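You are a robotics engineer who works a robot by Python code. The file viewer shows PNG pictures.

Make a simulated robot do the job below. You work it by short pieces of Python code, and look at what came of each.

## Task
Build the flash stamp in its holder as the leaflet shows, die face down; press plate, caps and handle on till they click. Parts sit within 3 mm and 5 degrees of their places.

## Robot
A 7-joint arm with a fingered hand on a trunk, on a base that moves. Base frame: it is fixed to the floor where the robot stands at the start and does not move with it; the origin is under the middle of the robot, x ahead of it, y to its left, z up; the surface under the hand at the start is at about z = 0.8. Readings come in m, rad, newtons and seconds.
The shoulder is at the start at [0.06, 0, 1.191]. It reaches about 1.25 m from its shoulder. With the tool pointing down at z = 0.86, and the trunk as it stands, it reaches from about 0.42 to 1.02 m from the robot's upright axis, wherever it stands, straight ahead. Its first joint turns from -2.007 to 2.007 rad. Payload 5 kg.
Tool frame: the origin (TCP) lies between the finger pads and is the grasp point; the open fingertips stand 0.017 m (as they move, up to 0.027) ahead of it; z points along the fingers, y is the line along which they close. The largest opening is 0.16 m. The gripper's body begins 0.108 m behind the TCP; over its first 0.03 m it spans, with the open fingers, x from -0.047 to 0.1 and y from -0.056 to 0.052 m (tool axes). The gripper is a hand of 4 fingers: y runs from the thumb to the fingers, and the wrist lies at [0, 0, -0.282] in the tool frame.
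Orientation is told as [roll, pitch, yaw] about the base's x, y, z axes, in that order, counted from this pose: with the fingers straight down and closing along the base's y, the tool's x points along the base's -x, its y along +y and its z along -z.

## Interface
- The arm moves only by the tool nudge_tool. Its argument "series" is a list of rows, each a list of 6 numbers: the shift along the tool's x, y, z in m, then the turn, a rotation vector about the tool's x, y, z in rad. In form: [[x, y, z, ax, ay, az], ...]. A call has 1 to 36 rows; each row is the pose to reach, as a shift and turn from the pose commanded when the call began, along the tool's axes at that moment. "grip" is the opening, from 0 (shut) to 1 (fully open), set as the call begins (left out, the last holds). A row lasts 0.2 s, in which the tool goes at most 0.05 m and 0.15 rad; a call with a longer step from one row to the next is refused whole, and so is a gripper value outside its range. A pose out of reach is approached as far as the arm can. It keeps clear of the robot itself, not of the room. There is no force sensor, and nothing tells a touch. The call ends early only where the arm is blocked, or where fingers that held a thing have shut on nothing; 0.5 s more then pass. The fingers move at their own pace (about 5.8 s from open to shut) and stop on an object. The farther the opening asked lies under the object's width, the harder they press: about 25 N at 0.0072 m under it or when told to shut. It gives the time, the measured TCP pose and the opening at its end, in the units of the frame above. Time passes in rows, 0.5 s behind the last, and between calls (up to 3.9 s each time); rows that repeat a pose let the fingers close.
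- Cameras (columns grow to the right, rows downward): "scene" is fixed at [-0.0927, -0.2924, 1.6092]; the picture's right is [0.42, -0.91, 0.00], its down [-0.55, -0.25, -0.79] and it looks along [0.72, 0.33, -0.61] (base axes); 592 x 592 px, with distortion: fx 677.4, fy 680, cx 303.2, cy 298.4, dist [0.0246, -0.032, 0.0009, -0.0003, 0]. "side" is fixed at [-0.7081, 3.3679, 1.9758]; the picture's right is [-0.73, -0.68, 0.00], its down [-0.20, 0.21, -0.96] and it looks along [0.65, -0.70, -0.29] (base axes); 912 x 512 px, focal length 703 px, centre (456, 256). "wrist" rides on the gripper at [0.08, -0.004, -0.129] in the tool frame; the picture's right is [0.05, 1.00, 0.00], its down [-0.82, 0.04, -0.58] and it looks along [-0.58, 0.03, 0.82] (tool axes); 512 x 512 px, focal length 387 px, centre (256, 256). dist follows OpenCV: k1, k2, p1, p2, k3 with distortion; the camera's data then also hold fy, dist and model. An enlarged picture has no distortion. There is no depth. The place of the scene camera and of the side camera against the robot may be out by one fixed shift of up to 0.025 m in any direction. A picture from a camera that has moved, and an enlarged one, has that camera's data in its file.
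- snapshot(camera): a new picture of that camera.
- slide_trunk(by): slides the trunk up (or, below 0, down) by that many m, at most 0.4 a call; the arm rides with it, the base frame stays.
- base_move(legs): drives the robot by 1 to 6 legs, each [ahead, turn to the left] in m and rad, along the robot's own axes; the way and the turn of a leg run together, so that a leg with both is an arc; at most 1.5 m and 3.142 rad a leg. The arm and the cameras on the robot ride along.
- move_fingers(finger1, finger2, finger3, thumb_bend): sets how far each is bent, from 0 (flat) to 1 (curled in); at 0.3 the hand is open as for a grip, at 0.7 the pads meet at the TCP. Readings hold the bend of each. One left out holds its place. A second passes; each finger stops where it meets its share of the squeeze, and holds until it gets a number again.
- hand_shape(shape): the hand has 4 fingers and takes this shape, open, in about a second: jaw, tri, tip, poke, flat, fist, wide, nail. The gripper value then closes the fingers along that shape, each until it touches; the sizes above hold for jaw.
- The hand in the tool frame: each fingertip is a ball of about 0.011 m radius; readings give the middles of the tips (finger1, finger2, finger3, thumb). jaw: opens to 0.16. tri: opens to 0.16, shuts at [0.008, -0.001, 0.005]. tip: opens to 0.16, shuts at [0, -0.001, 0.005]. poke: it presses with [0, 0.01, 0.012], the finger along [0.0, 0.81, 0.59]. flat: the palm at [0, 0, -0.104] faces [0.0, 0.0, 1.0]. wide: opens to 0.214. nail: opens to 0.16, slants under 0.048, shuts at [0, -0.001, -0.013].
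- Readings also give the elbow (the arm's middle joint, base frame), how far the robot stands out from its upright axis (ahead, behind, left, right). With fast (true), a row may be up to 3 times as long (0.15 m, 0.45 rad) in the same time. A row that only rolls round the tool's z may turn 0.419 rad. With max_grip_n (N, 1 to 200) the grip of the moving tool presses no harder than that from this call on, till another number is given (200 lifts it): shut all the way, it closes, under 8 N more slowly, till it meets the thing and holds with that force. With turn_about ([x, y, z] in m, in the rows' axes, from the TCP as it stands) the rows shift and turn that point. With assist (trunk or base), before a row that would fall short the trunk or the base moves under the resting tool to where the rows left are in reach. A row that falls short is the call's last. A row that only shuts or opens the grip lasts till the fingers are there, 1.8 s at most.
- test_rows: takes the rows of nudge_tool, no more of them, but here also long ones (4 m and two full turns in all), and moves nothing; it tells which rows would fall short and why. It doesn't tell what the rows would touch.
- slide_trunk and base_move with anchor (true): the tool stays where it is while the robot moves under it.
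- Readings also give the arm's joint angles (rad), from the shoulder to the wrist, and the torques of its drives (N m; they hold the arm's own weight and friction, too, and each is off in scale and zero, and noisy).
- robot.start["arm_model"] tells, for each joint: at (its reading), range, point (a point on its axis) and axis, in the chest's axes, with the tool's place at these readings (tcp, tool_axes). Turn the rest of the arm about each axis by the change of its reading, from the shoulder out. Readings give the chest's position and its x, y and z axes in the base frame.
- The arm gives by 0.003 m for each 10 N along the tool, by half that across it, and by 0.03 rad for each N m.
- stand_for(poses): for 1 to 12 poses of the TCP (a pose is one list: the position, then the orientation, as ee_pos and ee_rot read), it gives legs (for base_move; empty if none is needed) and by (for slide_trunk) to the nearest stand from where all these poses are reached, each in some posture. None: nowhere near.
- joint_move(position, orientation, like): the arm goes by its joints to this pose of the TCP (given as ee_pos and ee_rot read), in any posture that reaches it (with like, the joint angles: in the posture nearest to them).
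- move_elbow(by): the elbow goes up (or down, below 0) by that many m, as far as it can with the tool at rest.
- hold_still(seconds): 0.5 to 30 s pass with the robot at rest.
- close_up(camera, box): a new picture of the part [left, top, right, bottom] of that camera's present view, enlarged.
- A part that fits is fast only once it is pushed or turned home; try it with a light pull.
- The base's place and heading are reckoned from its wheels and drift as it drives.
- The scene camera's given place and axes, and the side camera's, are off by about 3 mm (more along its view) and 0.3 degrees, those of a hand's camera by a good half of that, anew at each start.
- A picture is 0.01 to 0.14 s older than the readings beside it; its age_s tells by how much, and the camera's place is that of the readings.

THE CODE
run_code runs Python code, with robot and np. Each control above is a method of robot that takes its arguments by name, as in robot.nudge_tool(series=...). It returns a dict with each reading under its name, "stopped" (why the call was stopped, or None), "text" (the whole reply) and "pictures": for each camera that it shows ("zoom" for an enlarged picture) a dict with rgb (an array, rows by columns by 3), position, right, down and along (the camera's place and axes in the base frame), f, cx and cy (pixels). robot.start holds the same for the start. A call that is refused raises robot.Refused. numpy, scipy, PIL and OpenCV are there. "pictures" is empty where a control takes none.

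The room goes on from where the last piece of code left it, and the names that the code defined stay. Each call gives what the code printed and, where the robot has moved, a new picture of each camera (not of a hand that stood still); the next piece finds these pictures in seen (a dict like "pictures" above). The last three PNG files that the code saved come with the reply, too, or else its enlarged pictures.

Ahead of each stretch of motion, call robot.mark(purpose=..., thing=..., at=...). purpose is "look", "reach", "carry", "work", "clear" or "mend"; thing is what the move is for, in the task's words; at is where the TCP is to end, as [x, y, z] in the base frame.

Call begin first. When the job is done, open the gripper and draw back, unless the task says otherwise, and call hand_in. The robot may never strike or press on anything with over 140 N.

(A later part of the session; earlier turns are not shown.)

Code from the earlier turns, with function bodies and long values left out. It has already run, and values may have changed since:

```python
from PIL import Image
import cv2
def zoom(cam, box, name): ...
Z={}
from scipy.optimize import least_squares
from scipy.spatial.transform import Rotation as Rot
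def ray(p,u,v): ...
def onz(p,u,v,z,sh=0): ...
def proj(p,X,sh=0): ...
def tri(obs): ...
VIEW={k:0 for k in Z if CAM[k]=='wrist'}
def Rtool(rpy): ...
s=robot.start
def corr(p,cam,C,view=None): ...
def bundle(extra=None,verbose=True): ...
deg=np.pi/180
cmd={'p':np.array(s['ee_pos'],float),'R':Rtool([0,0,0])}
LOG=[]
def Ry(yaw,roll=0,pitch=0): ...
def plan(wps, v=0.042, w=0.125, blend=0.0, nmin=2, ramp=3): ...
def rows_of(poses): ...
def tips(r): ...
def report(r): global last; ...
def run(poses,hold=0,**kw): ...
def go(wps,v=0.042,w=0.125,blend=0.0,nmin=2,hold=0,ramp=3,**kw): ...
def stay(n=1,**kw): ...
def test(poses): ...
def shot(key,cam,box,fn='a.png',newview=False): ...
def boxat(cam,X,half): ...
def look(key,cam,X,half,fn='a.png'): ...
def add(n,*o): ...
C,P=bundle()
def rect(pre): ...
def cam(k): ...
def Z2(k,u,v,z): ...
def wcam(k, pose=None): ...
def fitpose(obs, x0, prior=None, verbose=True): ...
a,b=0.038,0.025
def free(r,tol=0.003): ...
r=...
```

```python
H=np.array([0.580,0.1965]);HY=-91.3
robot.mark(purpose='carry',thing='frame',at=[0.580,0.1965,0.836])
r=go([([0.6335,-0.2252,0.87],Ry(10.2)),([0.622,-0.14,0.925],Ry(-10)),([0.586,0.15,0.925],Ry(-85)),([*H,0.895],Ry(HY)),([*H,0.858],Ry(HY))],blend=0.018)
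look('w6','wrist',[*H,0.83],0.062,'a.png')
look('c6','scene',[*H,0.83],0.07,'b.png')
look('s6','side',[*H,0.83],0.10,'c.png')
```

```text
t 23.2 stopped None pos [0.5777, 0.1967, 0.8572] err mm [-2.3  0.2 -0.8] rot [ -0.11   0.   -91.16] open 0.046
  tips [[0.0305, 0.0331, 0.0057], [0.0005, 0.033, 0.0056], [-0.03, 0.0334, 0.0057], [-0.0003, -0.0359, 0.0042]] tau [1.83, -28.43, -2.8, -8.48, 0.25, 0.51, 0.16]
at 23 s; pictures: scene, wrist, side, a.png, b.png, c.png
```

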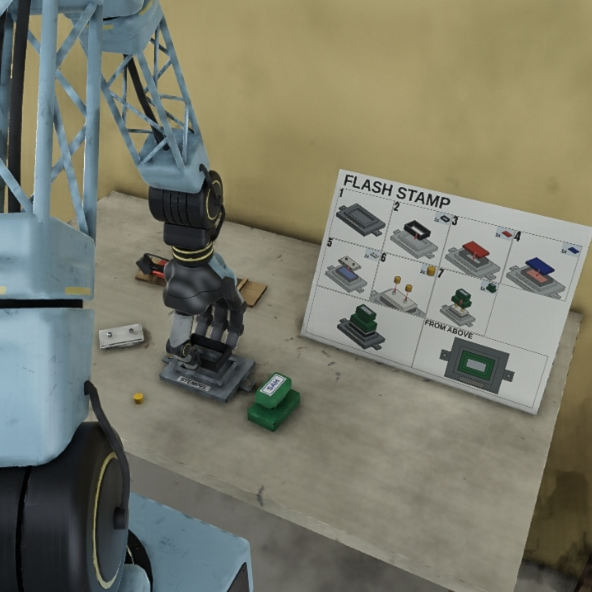

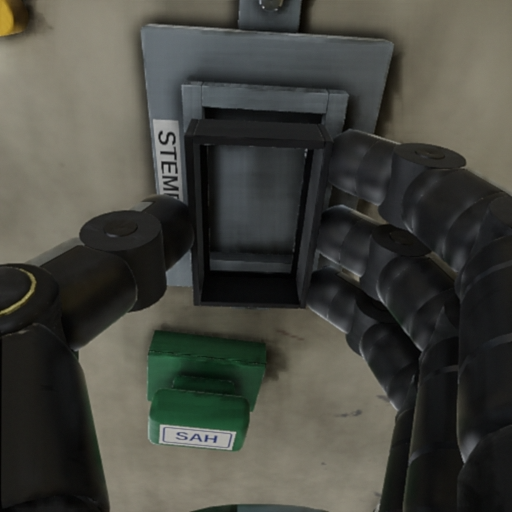

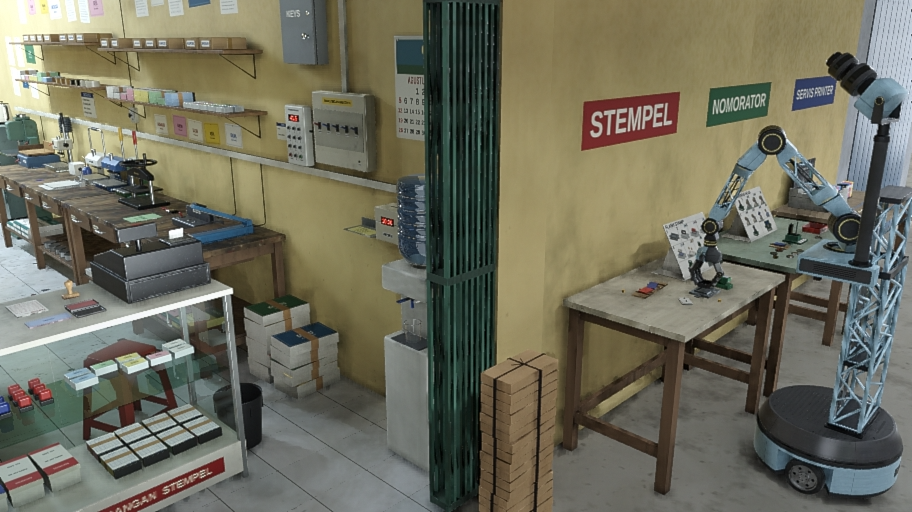

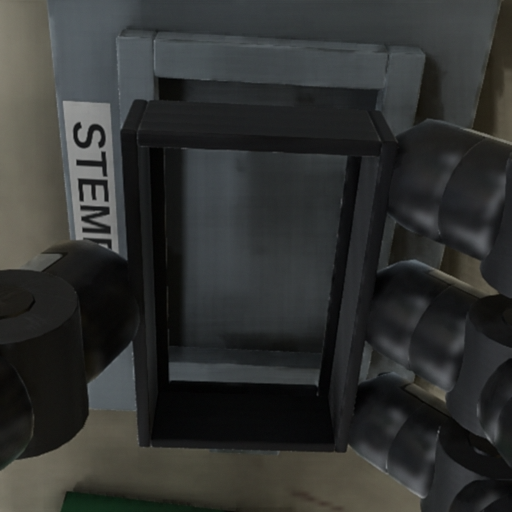

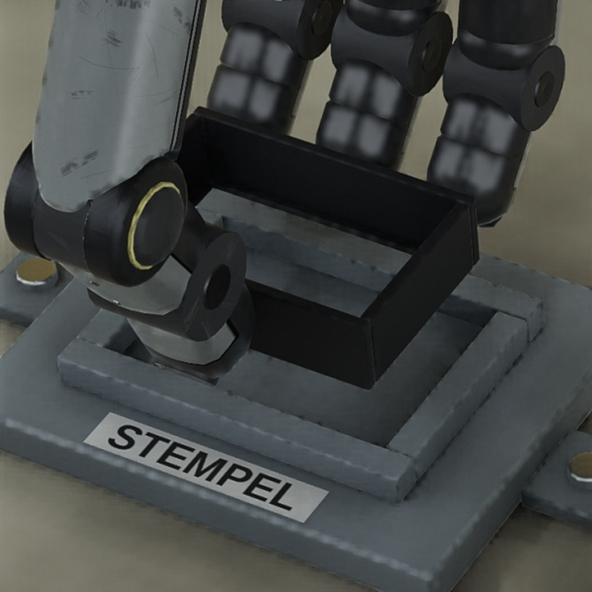

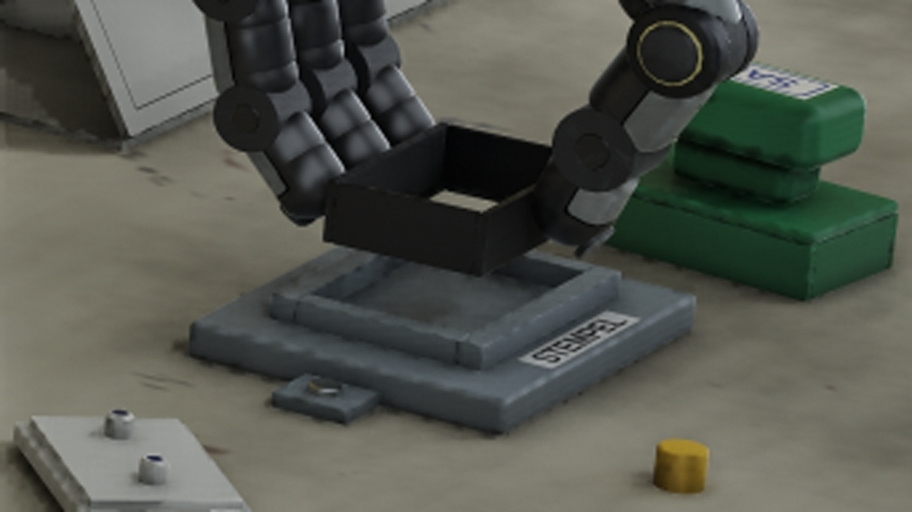

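```python
for n,u,v in [('in_np',155,77),('in_fp',386,90),('lab_np',63,101),('lab_fp',109,103),('rim_fp',426,54),('h_np',121,130),('h_fp',397,142),('h_fm',346,452),('h_nm',139,446),('hb_np',135,100),('hb_fp',381,111)]: add(n,'w6',u,v)
for n,u,v in [('h_fp',197,107),('h_fm',476,197),('h_nm',370,320),('in_nm',386,447),('in_fm',496,311),('lab_np',83,441),('lab_fp',110,412),('lab_fm',329,491),('lab_nm',303,523)]: add(n,'c6',u,v)
for n,u,v in [('h_fp',328,182),('h_np',484,213),('h_fm',443,122),('hb_fp',324,240),('hb_np',479,276),('lab_np',557,371),('lab_fp',519,361),('lab_nm',640,319),('lab_fm',604,310)]: add(n,'s6',u,v)
look('w6h','wrist',[0.5487,0.0556,0.85],0.04,'a.png')
shot('w6t','wrist',[130,0,400,270],'b.png')
C,P=bundle(verbose=False);print(C)
for n in['in','h','lab']: rect(n)
def boxedges(hx,hy,z0,z1=None):
    c=[(-hx,-hy),(hx,-hy),(hx,hy),(-hx,hy)];E=[]
    for i in range(4):
        E.append(((*c[i],z0),(*c[(i+1)%4],z0)))
        if z1 is not None: E+= [((*c[i],z1),(*c[(i+1)%4],z1)),((*c[i],z0),(*c[i],z1))]
    return E
def overlay(p,items,fn,sc=2,gamma=0.6):
    im=(255*(p['rgb']/255.)**gamma).astype(np.uint8);im=cv2.resize(im,None,fx=sc,fy=sc,interpolation=cv2.INTER_CUBIC)
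    for x,E,col in items:
        R=Rot.from_euler('xyz',x[3:],degrees=True).as_matrix()
        for e0,e1 in E:
            u=[tuple(np.round((proj(p,np.array(x[:3])+R@np.array(e))*sc-0.5)*16).astype(int).tolist()) for e in(e0,e1)]
            cv2.line(im,u[0],u[1],col,1,cv2.LINE_AA,4)
    Image.fromarray(im).save(fn)
w,c_,s_=cam('w6'),cam('c6'),cam('s6')
a,b=0.025,0.038
xf=fitpose([(w,(-a,b,0),(121,130),2e-4),(w,(a,b,0),(397,142),2e-4),(w,(a,-b,0),(346,452),2e-4),(w,(-a,-b,0),(139,446),2e-4),(w,(-a,b,-.02),(135,100),3e-4),(w,(a,b,-.02),(381,111),3e-4),
(c_,(a,b,0),(197,107),4e-4),(c_,(a,-b,0),(476,197),4e-4),(c_,(-a,-b,0),(370,320),5e-4),(c_,(-a,-b,-.02),(371,389),4e-4),(c_,(a,-b,-.02),(479,260),4e-4),
(s_,(a,b,0),(328,182),7e-4),(s_,(-a,b,0),(484,213),7e-4),(s_,(a,-b,0),(443,122),7e-4),(s_,(a,b,-.02),(324,240),7e-4),(s_,(-a,b,-.02),(479,276),7e-4)],[*H,0.856,0,0,-1.3])
xh=np.r_[(P['in_np']+P['in_nm']+P['in_fp']+P['in_fm'])/4,0,0,-1.3]
overlay(w,[(xf,boxedges(a,b,0,-.02),(255,255,0)),(xh,boxedges(.0255,.0385,0)+boxedges(.0335,.0465,0),(255,0,0))],'c.png')
```

```text
{'shift': array([-0.023, -0.004, -0.007]), 'scene': array([ 0.0011, -0.0006,  0.0004,  0.    ,  0.0031, -0.001 ]), 'side': array([-0.0017,  0.0004, -0.0007, -0.0005, -0.0027,  0.002 ]), 'wrist': array([ 0.0001, -0.0013,  0.0018, -0.0016,  0.0022, -0.0015]), ('v', 0): array([ 0.0003,  0.0002, -0.0002,  0.0007, -0.0001,  0.0003]), ('v', 1): array([-0.    , -0.0007,  0.0008, -0.0007, -0.0004, -0.0001]), ('v', 2): array([-0.0002,  0.0002, -0.0001,  0.0002,  0.0003,  0.0001]), ('v', 9): array([-0.    ,  0.    , -0.0002, -0.    ,  0.0001,  0.0001])}
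in centre [0.5803 0.1961 0.8207] size 0.0503 0.0773 yaw -0.91 -1.43 dz 0.0008 -0.0004
h centre [0.5787 0.1978 0.8582] size 0.0492 0.0755 yaw -1.49 -0.72 dz -0.0018 0.0001
lab centre [0.5381 0.1971 0.8127] size 0.0109 0.0599 yaw -1.27 -1.22 dz 0.0001 -0.0
pose [ 0.5787  0.1974  0.8578  0.0779  1.0597 -0.7425] sd [0.0001 0.0001 0.0002 0.2159 0.2983 0.1164] res [-1.3 -0.1  2.5 -0.3  1.7  1.  -0.4  2.3 -1.3 -1.7  0.4 -1.8  1.2 -1.3
  0.6 -0.1 -2.4  3.2 -0.3  2.2  1.4  1.   0.1 -0.6  1.7  1.  -0.6 -0.2
 -0.5  1.6  1.4  1.3]
at 23 s; pictures: a.png, b.png, c.png
```

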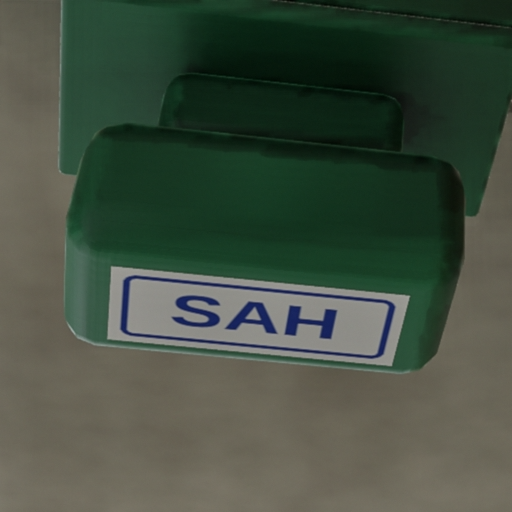

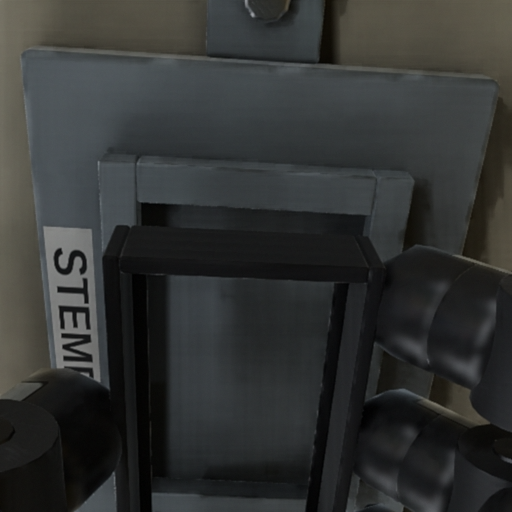

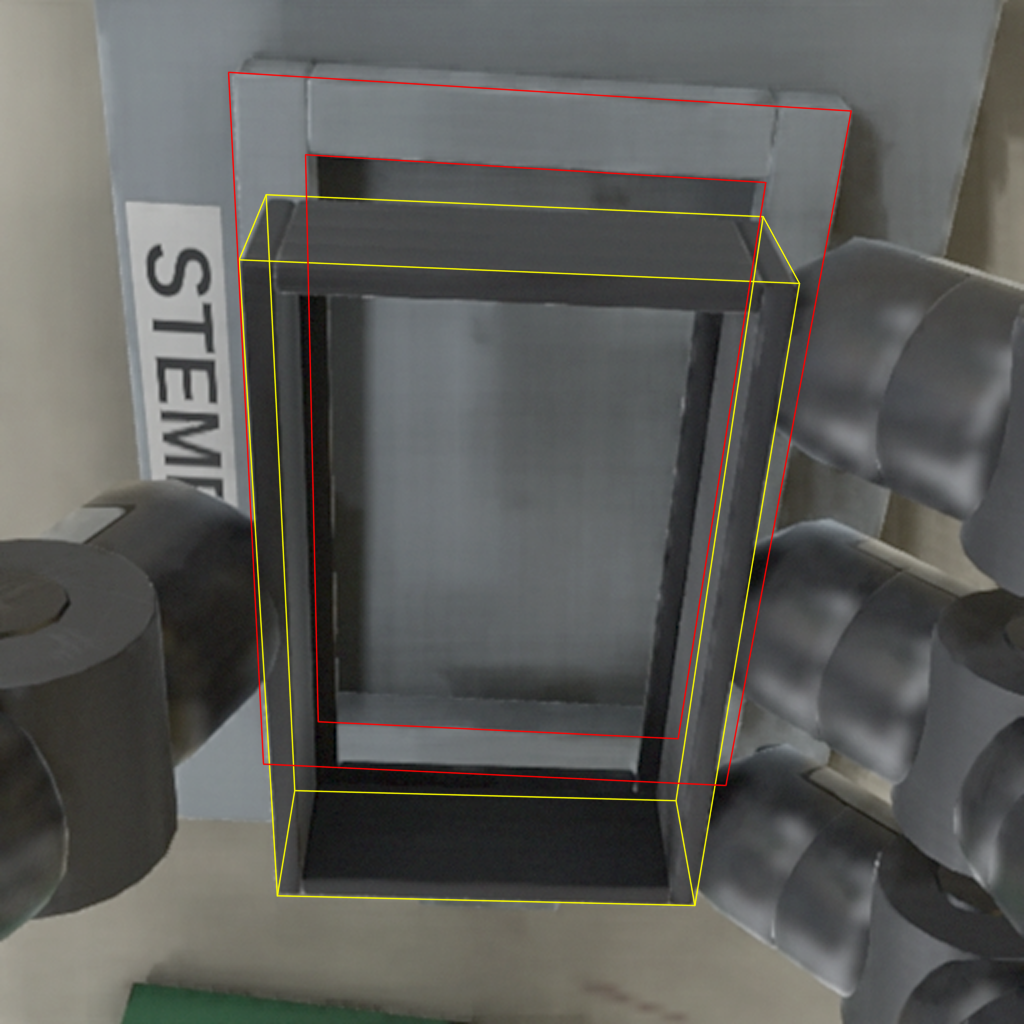

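```python
for n,u,v in [('hl_np',111,267),('hl_fp',410,296),('hl_fm',392,366),('hl_nm',107,339)]: add(n,'w6h',u,v)
for n,u,v in [('in_np',136.5,203),('in_fp',370,216),('lab_np',43,226),('lab_fp',91,228)]: add(n,'w6t',u,v)
def rectcon(P,pre,sg=1e-4,level=True):
    a,b,c,d=[P[pre+k] for k in('_np','_fp','_fm','_nm')]
    r=list((a+c-b-d)/sg)+[(np.linalg.norm(a-c)-np.linalg.norm(b-d))/sg]
    if level: r+=[(a[2]-b[2])/sg,(a[2]-d[2])/sg]
    return r
def ctr(P,pre): return sum(P[pre+k] for k in('_np','_fp','_fm','_nm'))/4
def extra(P):
    r=[]
    for n in['in','lab','hl','die','fr']: r+=rectcon(P,n)
    r+=rectcon(P,'h',level=False)
    r+=[(P['cap1'][2]-P['cap2'][2])/3e-4,(P['boltL'][2]-P['boltR'][2])/2e-4,(P['hdb_nm'][2]-P['frb_np'][2])/4e-4]
    r+=list(((P['boltL']+P['boltR'])/2-ctr(P,'in'))[:2]/2e-4)
    return r
C,P=bundle(extra,verbose=False);print(C)
for n in['in','h','lab','hl','die','pad','fr']: rect(n)
for n in['hb_np','hb_fp','h_np','h_fp','in_np','in_fp','cap1','cap2','nipA','nipB','hdb_nm','hdb_np','frb_np','boltL','boltR']: print(n,P[n])
```

```text
{'shift': array([-0.0219, -0.0056, -0.0056]), 'scene': array([ 0.0012,  0.0001,  0.0004, -0.0016,  0.0021, -0.0003]), 'side': array([-0.002 , -0.0003, -0.0006, -0.0014, -0.0027,  0.0014]), 'wrist': array([-0.    , -0.001 ,  0.0021, -0.0001,  0.0019, -0.0015]), ('v', 0): array([ 0.0003,  0.0002, -0.0001,  0.0009, -0.0002,  0.0005]), ('v', 1): array([-0.    , -0.0005,  0.0009, -0.0008, -0.0003,  0.0001]), ('v', 2): array([-0.0002,  0.0001, -0.0002,  0.0001,  0.0004,  0.0001]), ('v', 9): array([-0.    ,  0.    , -0.0002,  0.    ,  0.0001, -0.0004])}
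in centre [0.5803 0.1961 0.8203] size 0.0506 0.0771 yaw -1.17 -1.18 dz 0.0 0.0
h centre [0.5784 0.1975 0.8577] size 0.0492 0.0756 yaw -0.79 -0.79 dz -0.0012 -0.0
lab centre [0.5379 0.1971 0.8126] size 0.011 0.0599 yaw -1.15 -1.15 dz 0.0 0.0
hl centre [0.5489 0.0551 0.8589] size 0.044 0.0201 yaw -7.94 -7.92 dz 0.0 -0.0
die centre [0.7833 0.4049 0.8218] size 0.0426 0.0686 yaw -1.42 -1.42 dz 0.0 -0.0
pad centre [0.796  0.3149 0.8203] size 0.0418 0.0682 yaw 12.97 13.36 dz -0.0004 -0.0086
fr centre [ 0.6311 -0.2774  0.8203] size 0.0758 0.05 yaw 4.25 4.25 dz 0.0 -0.0
hb_np [0.5541 0.2354 0.839 ]
hb_fp [0.6034 0.2348 0.8382]
h_np [0.5543 0.2356 0.8583]
h_fp [0.6036 0.2349 0.8571]
in_np [0.5559 0.2351 0.8202]
in_fp [0.6064 0.2341 0.8203]
cap1 [0.477  0.2642 0.8116]
cap2 [0.8758 0.4534 0.8116]
nipA [0.578  0.3961 0.8193]
nipB [0.6025 0.367  0.8195]
hdb_nm [0.5079 0.0357 0.8014]
hdb_np [0.5145 0.0847 0.8009]
frb_np [ 0.5914 -0.2553  0.8015]
boltL [0.5821 0.273  0.808 ]
boltR [0.579  0.1192 0.8081]
at 23 s; pictures: none, as the robot has not moved
```

```python
def rel(d,rot=(0,0,0)):
    return (cmd['p']+np.array(d)/1000, Rot.from_rotvec(np.array(rot)*deg).as_matrix()@cmd['R'])
r=go([rel([1.9,-1.3,-15.5],[0,-1.1,-0.4])],v=0.008,ramp=2)
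H=np.array([0.5803,0.1961]);xh=np.r_[H,0.8203,0,0,-1.17]
look('w7','wrist',[*H,0.83],0.062,'a.png')
look('c7','scene',[*H,0.825],0.06,'b.png')
look('s7','side',[*H,0.825],0.08,'c.png')
```

```text
t 24.4 stopped None pos [0.5816, 0.1933, 0.8421] err mm [-0.3 -1.9 -0.4] rot [  0.97  -0.06 -91.62] open 0.046
  tips [[0.0305, 0.0331, 0.0057], [0.0005, 0.033, 0.0056], [-0.03, 0.0334, 0.0057], [-0.0003, -0.0359, 0.0042]] tau [1.34, -28.7, -3.02, -8.12, 0.27, 0.47, 0.17]
at 24 s; pictures: scene, wrist, side, a.png, b.png, c.png
```

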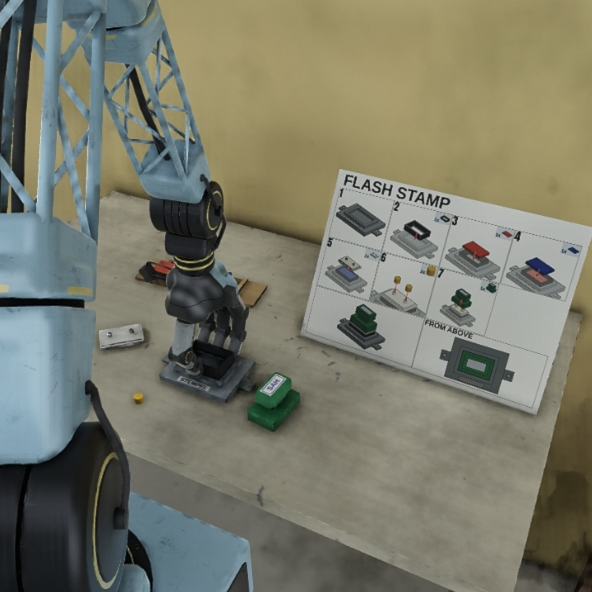

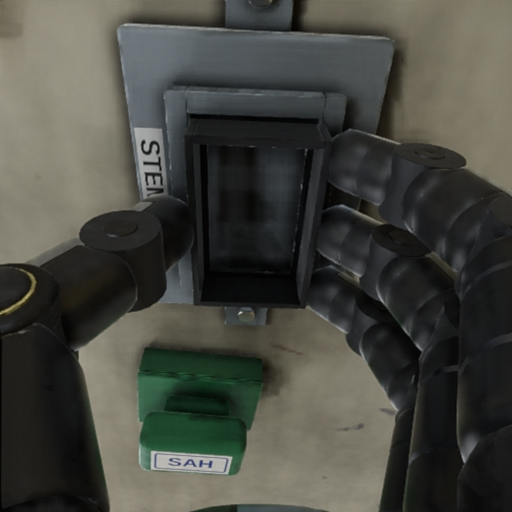

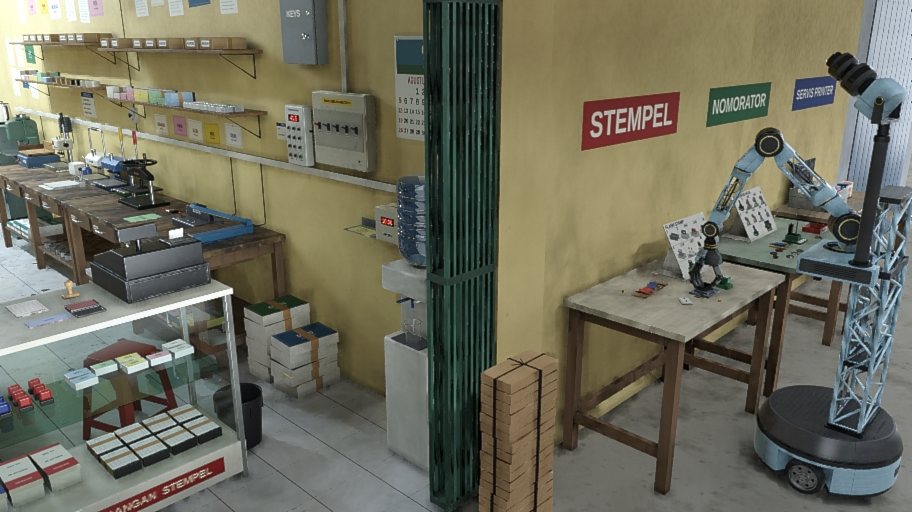

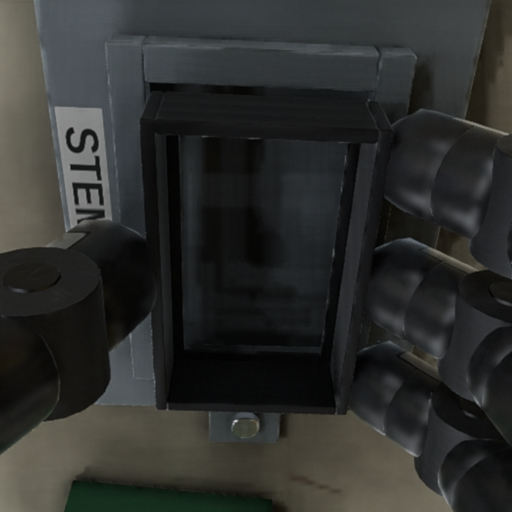

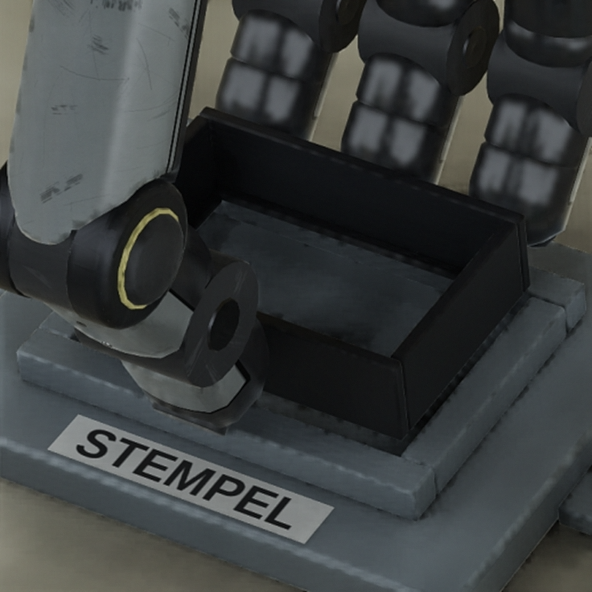

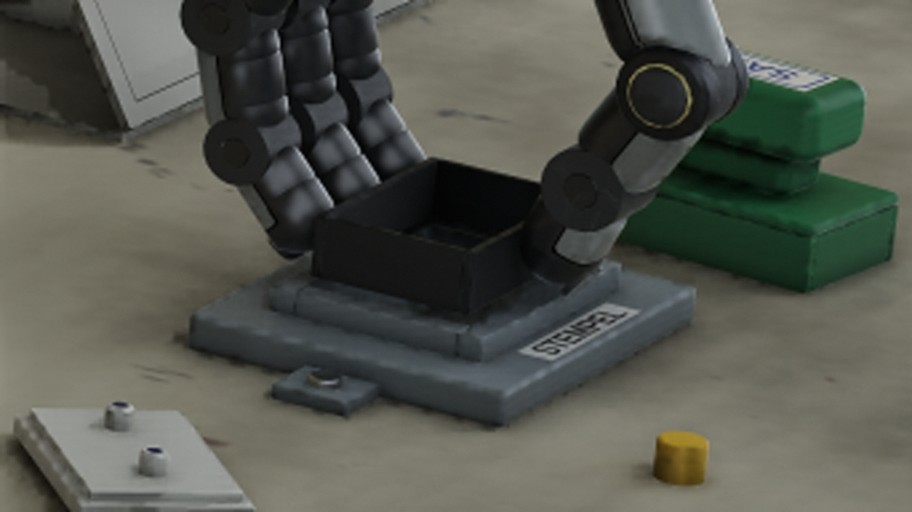

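```python
def bright(k,fn,sc=2,gamma=0.55):
    im=(255*(Z[k]['rgb']/255.)**gamma).astype(np.uint8);Image.fromarray(cv2.resize(im,None,fx=sc,fy=sc,interpolation=cv2.INTER_CUBIC)).save(fn)
def reloc(obs,verbose=True):
    # obs: (picture, point or name, u, v), all of one wrist view; sets that view's correction
    v=VIEW[obs[0][0]]
    def f(x):
        C2=dict(C);C2[('v',v)]=x;r=[x[:3]/0.001,x[3:]/0.002]
        for k,n,u,vv in obs:
            X=P[n] if isinstance(n,str) else np.array(n);p=corr(Z[k],'wrist',C2,v);d=(X-p['position'])@p['along']
            r.append((proj(p,X)-(u,vv))*d/p['f']/2e-4)
        return np.concatenate(r)
    res=least_squares(f,np.zeros(6),x_scale=1e-3,loss='soft_l1');C[('v',v)]=res.x
    if verbose: print('reloc',res.x,np.round(res.fun[6:],1))
def carry(X,k0,k1):
    p0,p1=cam(k0),cam(k1);M=lambda p:np.stack([p['right'],p['down'],p['along']],1)
    return p1['position']+M(p1)@M(p0).T@(X-p0['position'])
reloc([('w7','in_np',144,81),('w7','in_fp',375,92),('w7','lab_np',54,106),('w7','lab_fp',102,109),('w7','rim_fp',417,57),('w7','boltR',244.5,428)])
for n in['hb_np','hb_fp','h_np','h_fp','h_fm','h_nm']:
    X=carry(P[n],'w6','w7');print(n,X,proj(cam('c7'),X).round(),proj(cam('s7'),X).round(),proj(cam('w7'),X).round())
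for n in['in_np','in_fp','in_fm','in_nm']: print(n,P[n])
print(carry(ctr(P,'h'),'w6','w7'))
shot('w7t','wrist',[160,70,360,270],'a.png');bright('w7t','a.png');bright('c7','b.png')
```

```text
reloc [ 0.0006  0.0012 -0.0006  0.0004 -0.0003  0.0005] [ 1.4  1.4 -0.3  0.6  0.1 -0.2 -0.8 -1.3 -0.3 -1.1  0.3  0.2]
hb_np [0.5577 0.2339 0.8227] [ 81. 324.] [467. 315.] [153.  92.]
hb_fp [0.607  0.2329 0.8229] [215. 176.] [311. 276.] [378. 102.]
h_np [0.5576 0.2341 0.8421] [ 69. 253.] [473. 254.] [140. 119.]
h_fp [0.6068 0.2331 0.8418] [205. 108.] [317. 217.] [393. 130.]
h_fm [0.6053 0.1575 0.842 ] [524. 215.] [432. 157.] [346. 414.]
h_nm [0.556  0.1585 0.8423] [395. 367.] [587. 193.] [157. 411.]
in_np [0.5559 0.2351 0.8202]
in_fp [0.6064 0.2341 0.8203]
in_fm [0.6048 0.157  0.8203]
in_nm [0.5543 0.158  0.8202]
[0.5814 0.1958 0.842 ]
at 24 s; pictures: a.png, b.png
```

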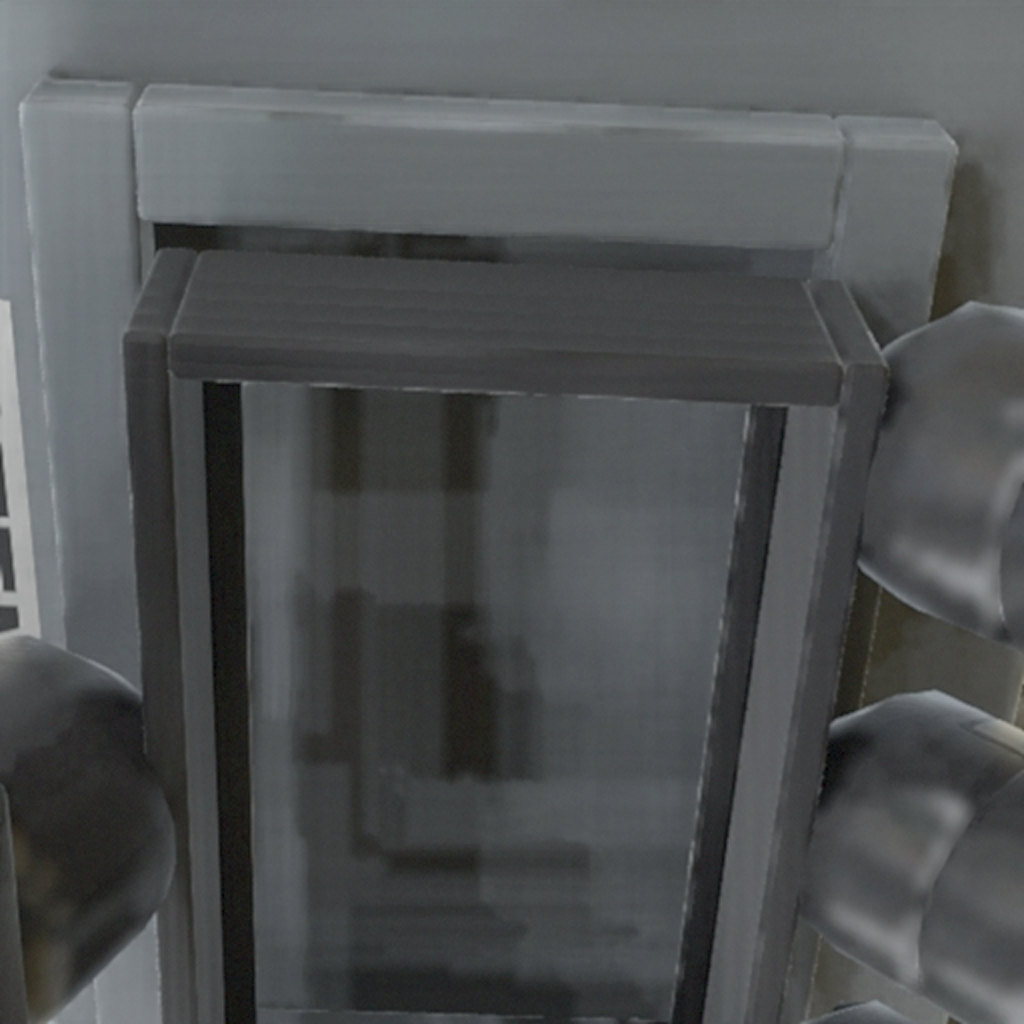

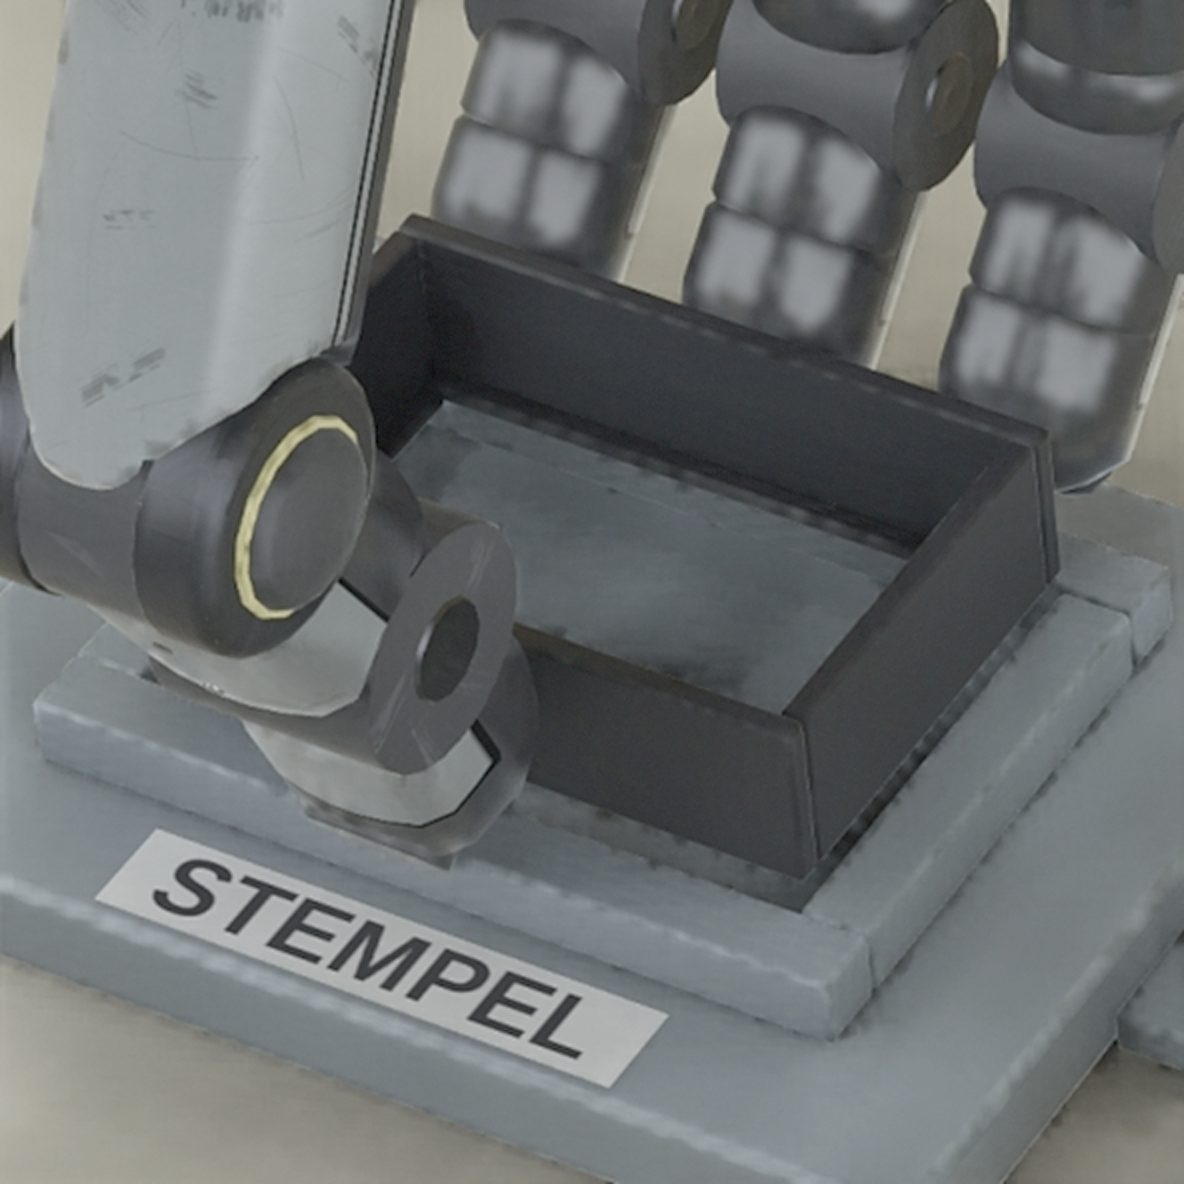

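```python
r=go([rel([-1.15,0.35,-1.2])],v=0.004,ramp=1)
shot('w8t','wrist',[160,70,360,270],'a.png');bright('w8t','a.png')
look('c8','scene',[*H,0.825],0.06,'b.png');bright('c8','b.png')
```

```text
t 25.2 stopped None pos [0.5809, 0.1947, 0.8402] err mm [ 0.1 -0.8 -1.1] rot [  0.97  -0.06 -91.62] open 0.046
  tips [[0.0305, 0.0331, 0.0057], [0.0005, 0.033, 0.0056], [-0.03, 0.0334, 0.0057], [-0.0003, -0.0359, 0.0042]] tau [1.8, -29.24, -2.21, -7.87, 0.37, 0.47, 0.12]
at 25 s; pictures: scene, wrist, side, a.png, b.png
```

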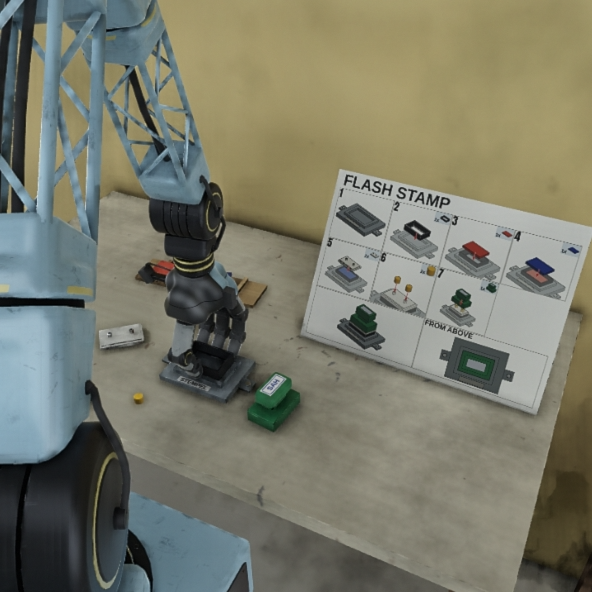

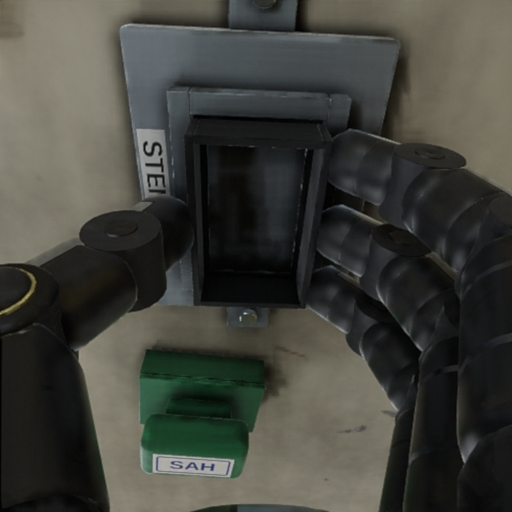

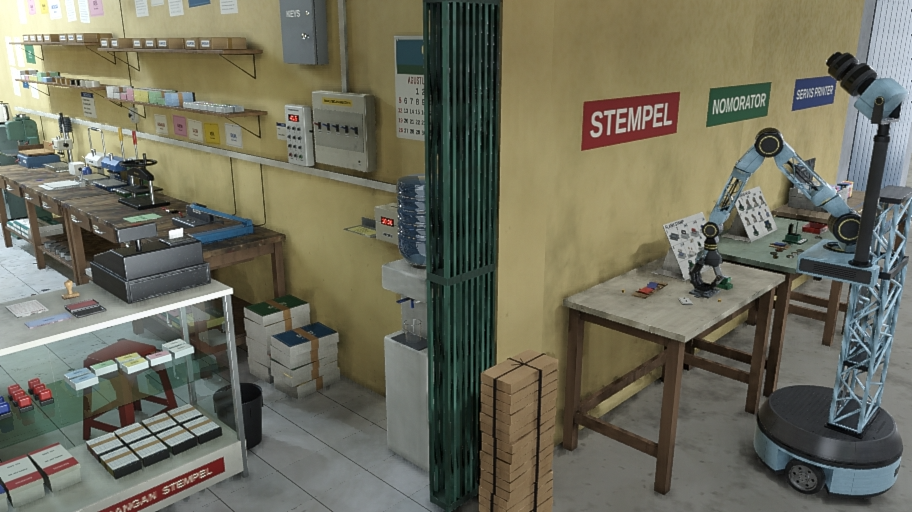

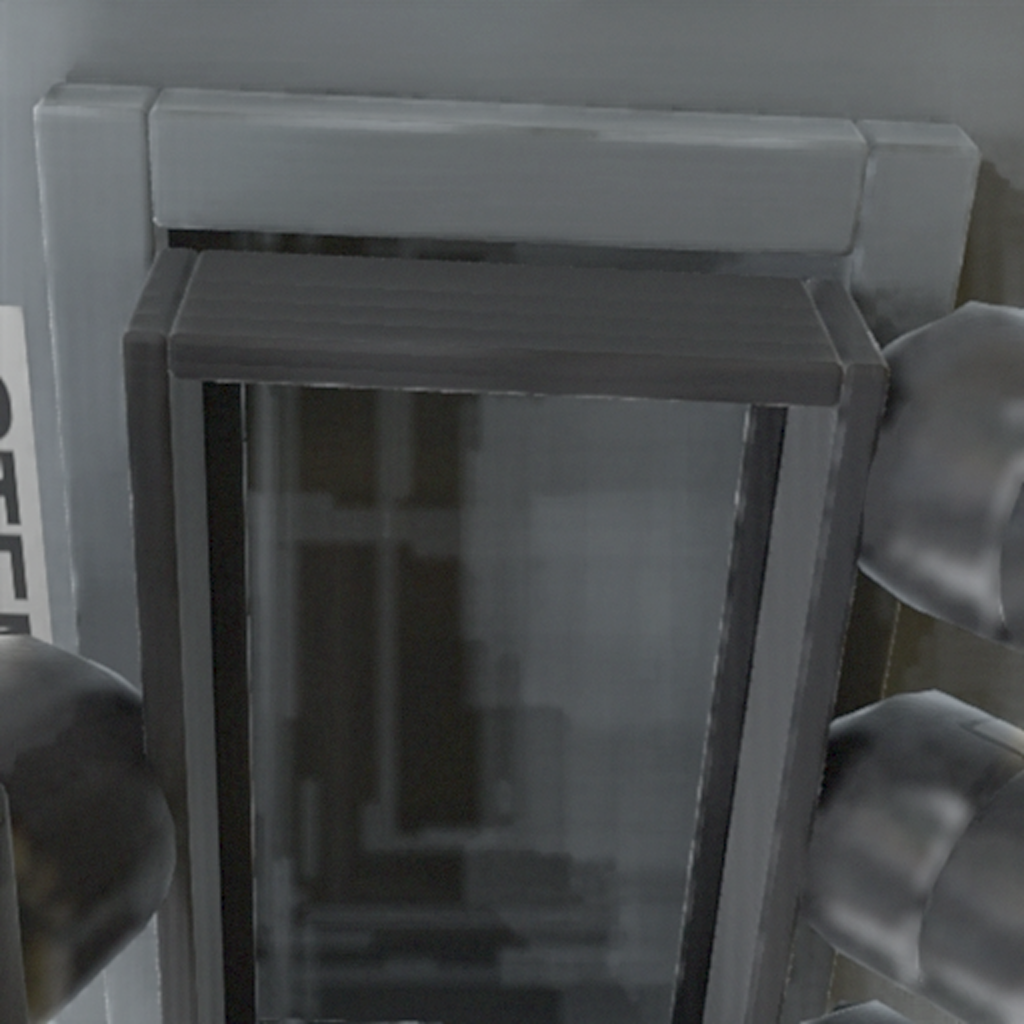

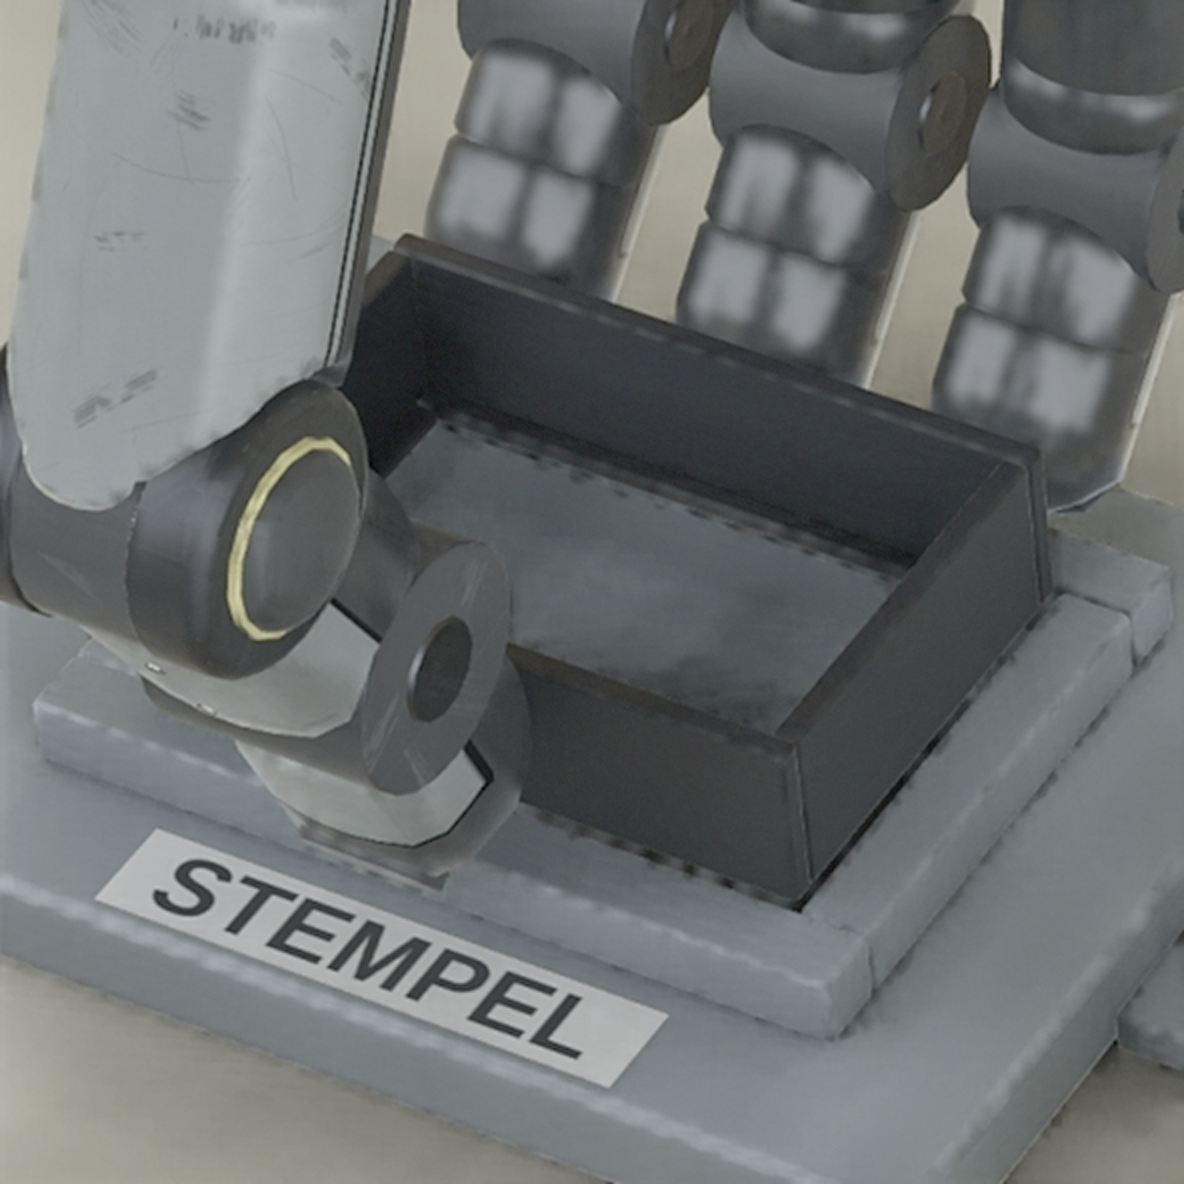

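```python
r=go([rel([0,0.15,-3.8])],v=0.002,ramp=1)
shot('w9t','wrist',[160,70,360,270],'a.png');bright('w9t','a.png',1)
look('c9','scene',[*H,0.825],0.06,'b.png');bright('c9','b.png')
look('s9','side',[*H,0.825],0.08,'c.png');bright('s9','c.png',1)
```

```text
t 25.9 stopped None pos [0.58, 0.1955, 0.8388] err mm [-0.8 -0.2  1.3] rot [  1.09  -0.06 -91.62] open 0.046
  tips [[0.0305, 0.0331, 0.0057], [0.0005, 0.033, 0.0056], [-0.03, 0.0334, 0.0057], [-0.0003, -0.0359, 0.0042]] tau [1.44, -26.92, -2.0, -7.24, 0.37, 0.57, 0.15]
at 26 s; pictures: scene, wrist, side, a.png, b.png, c.png
```

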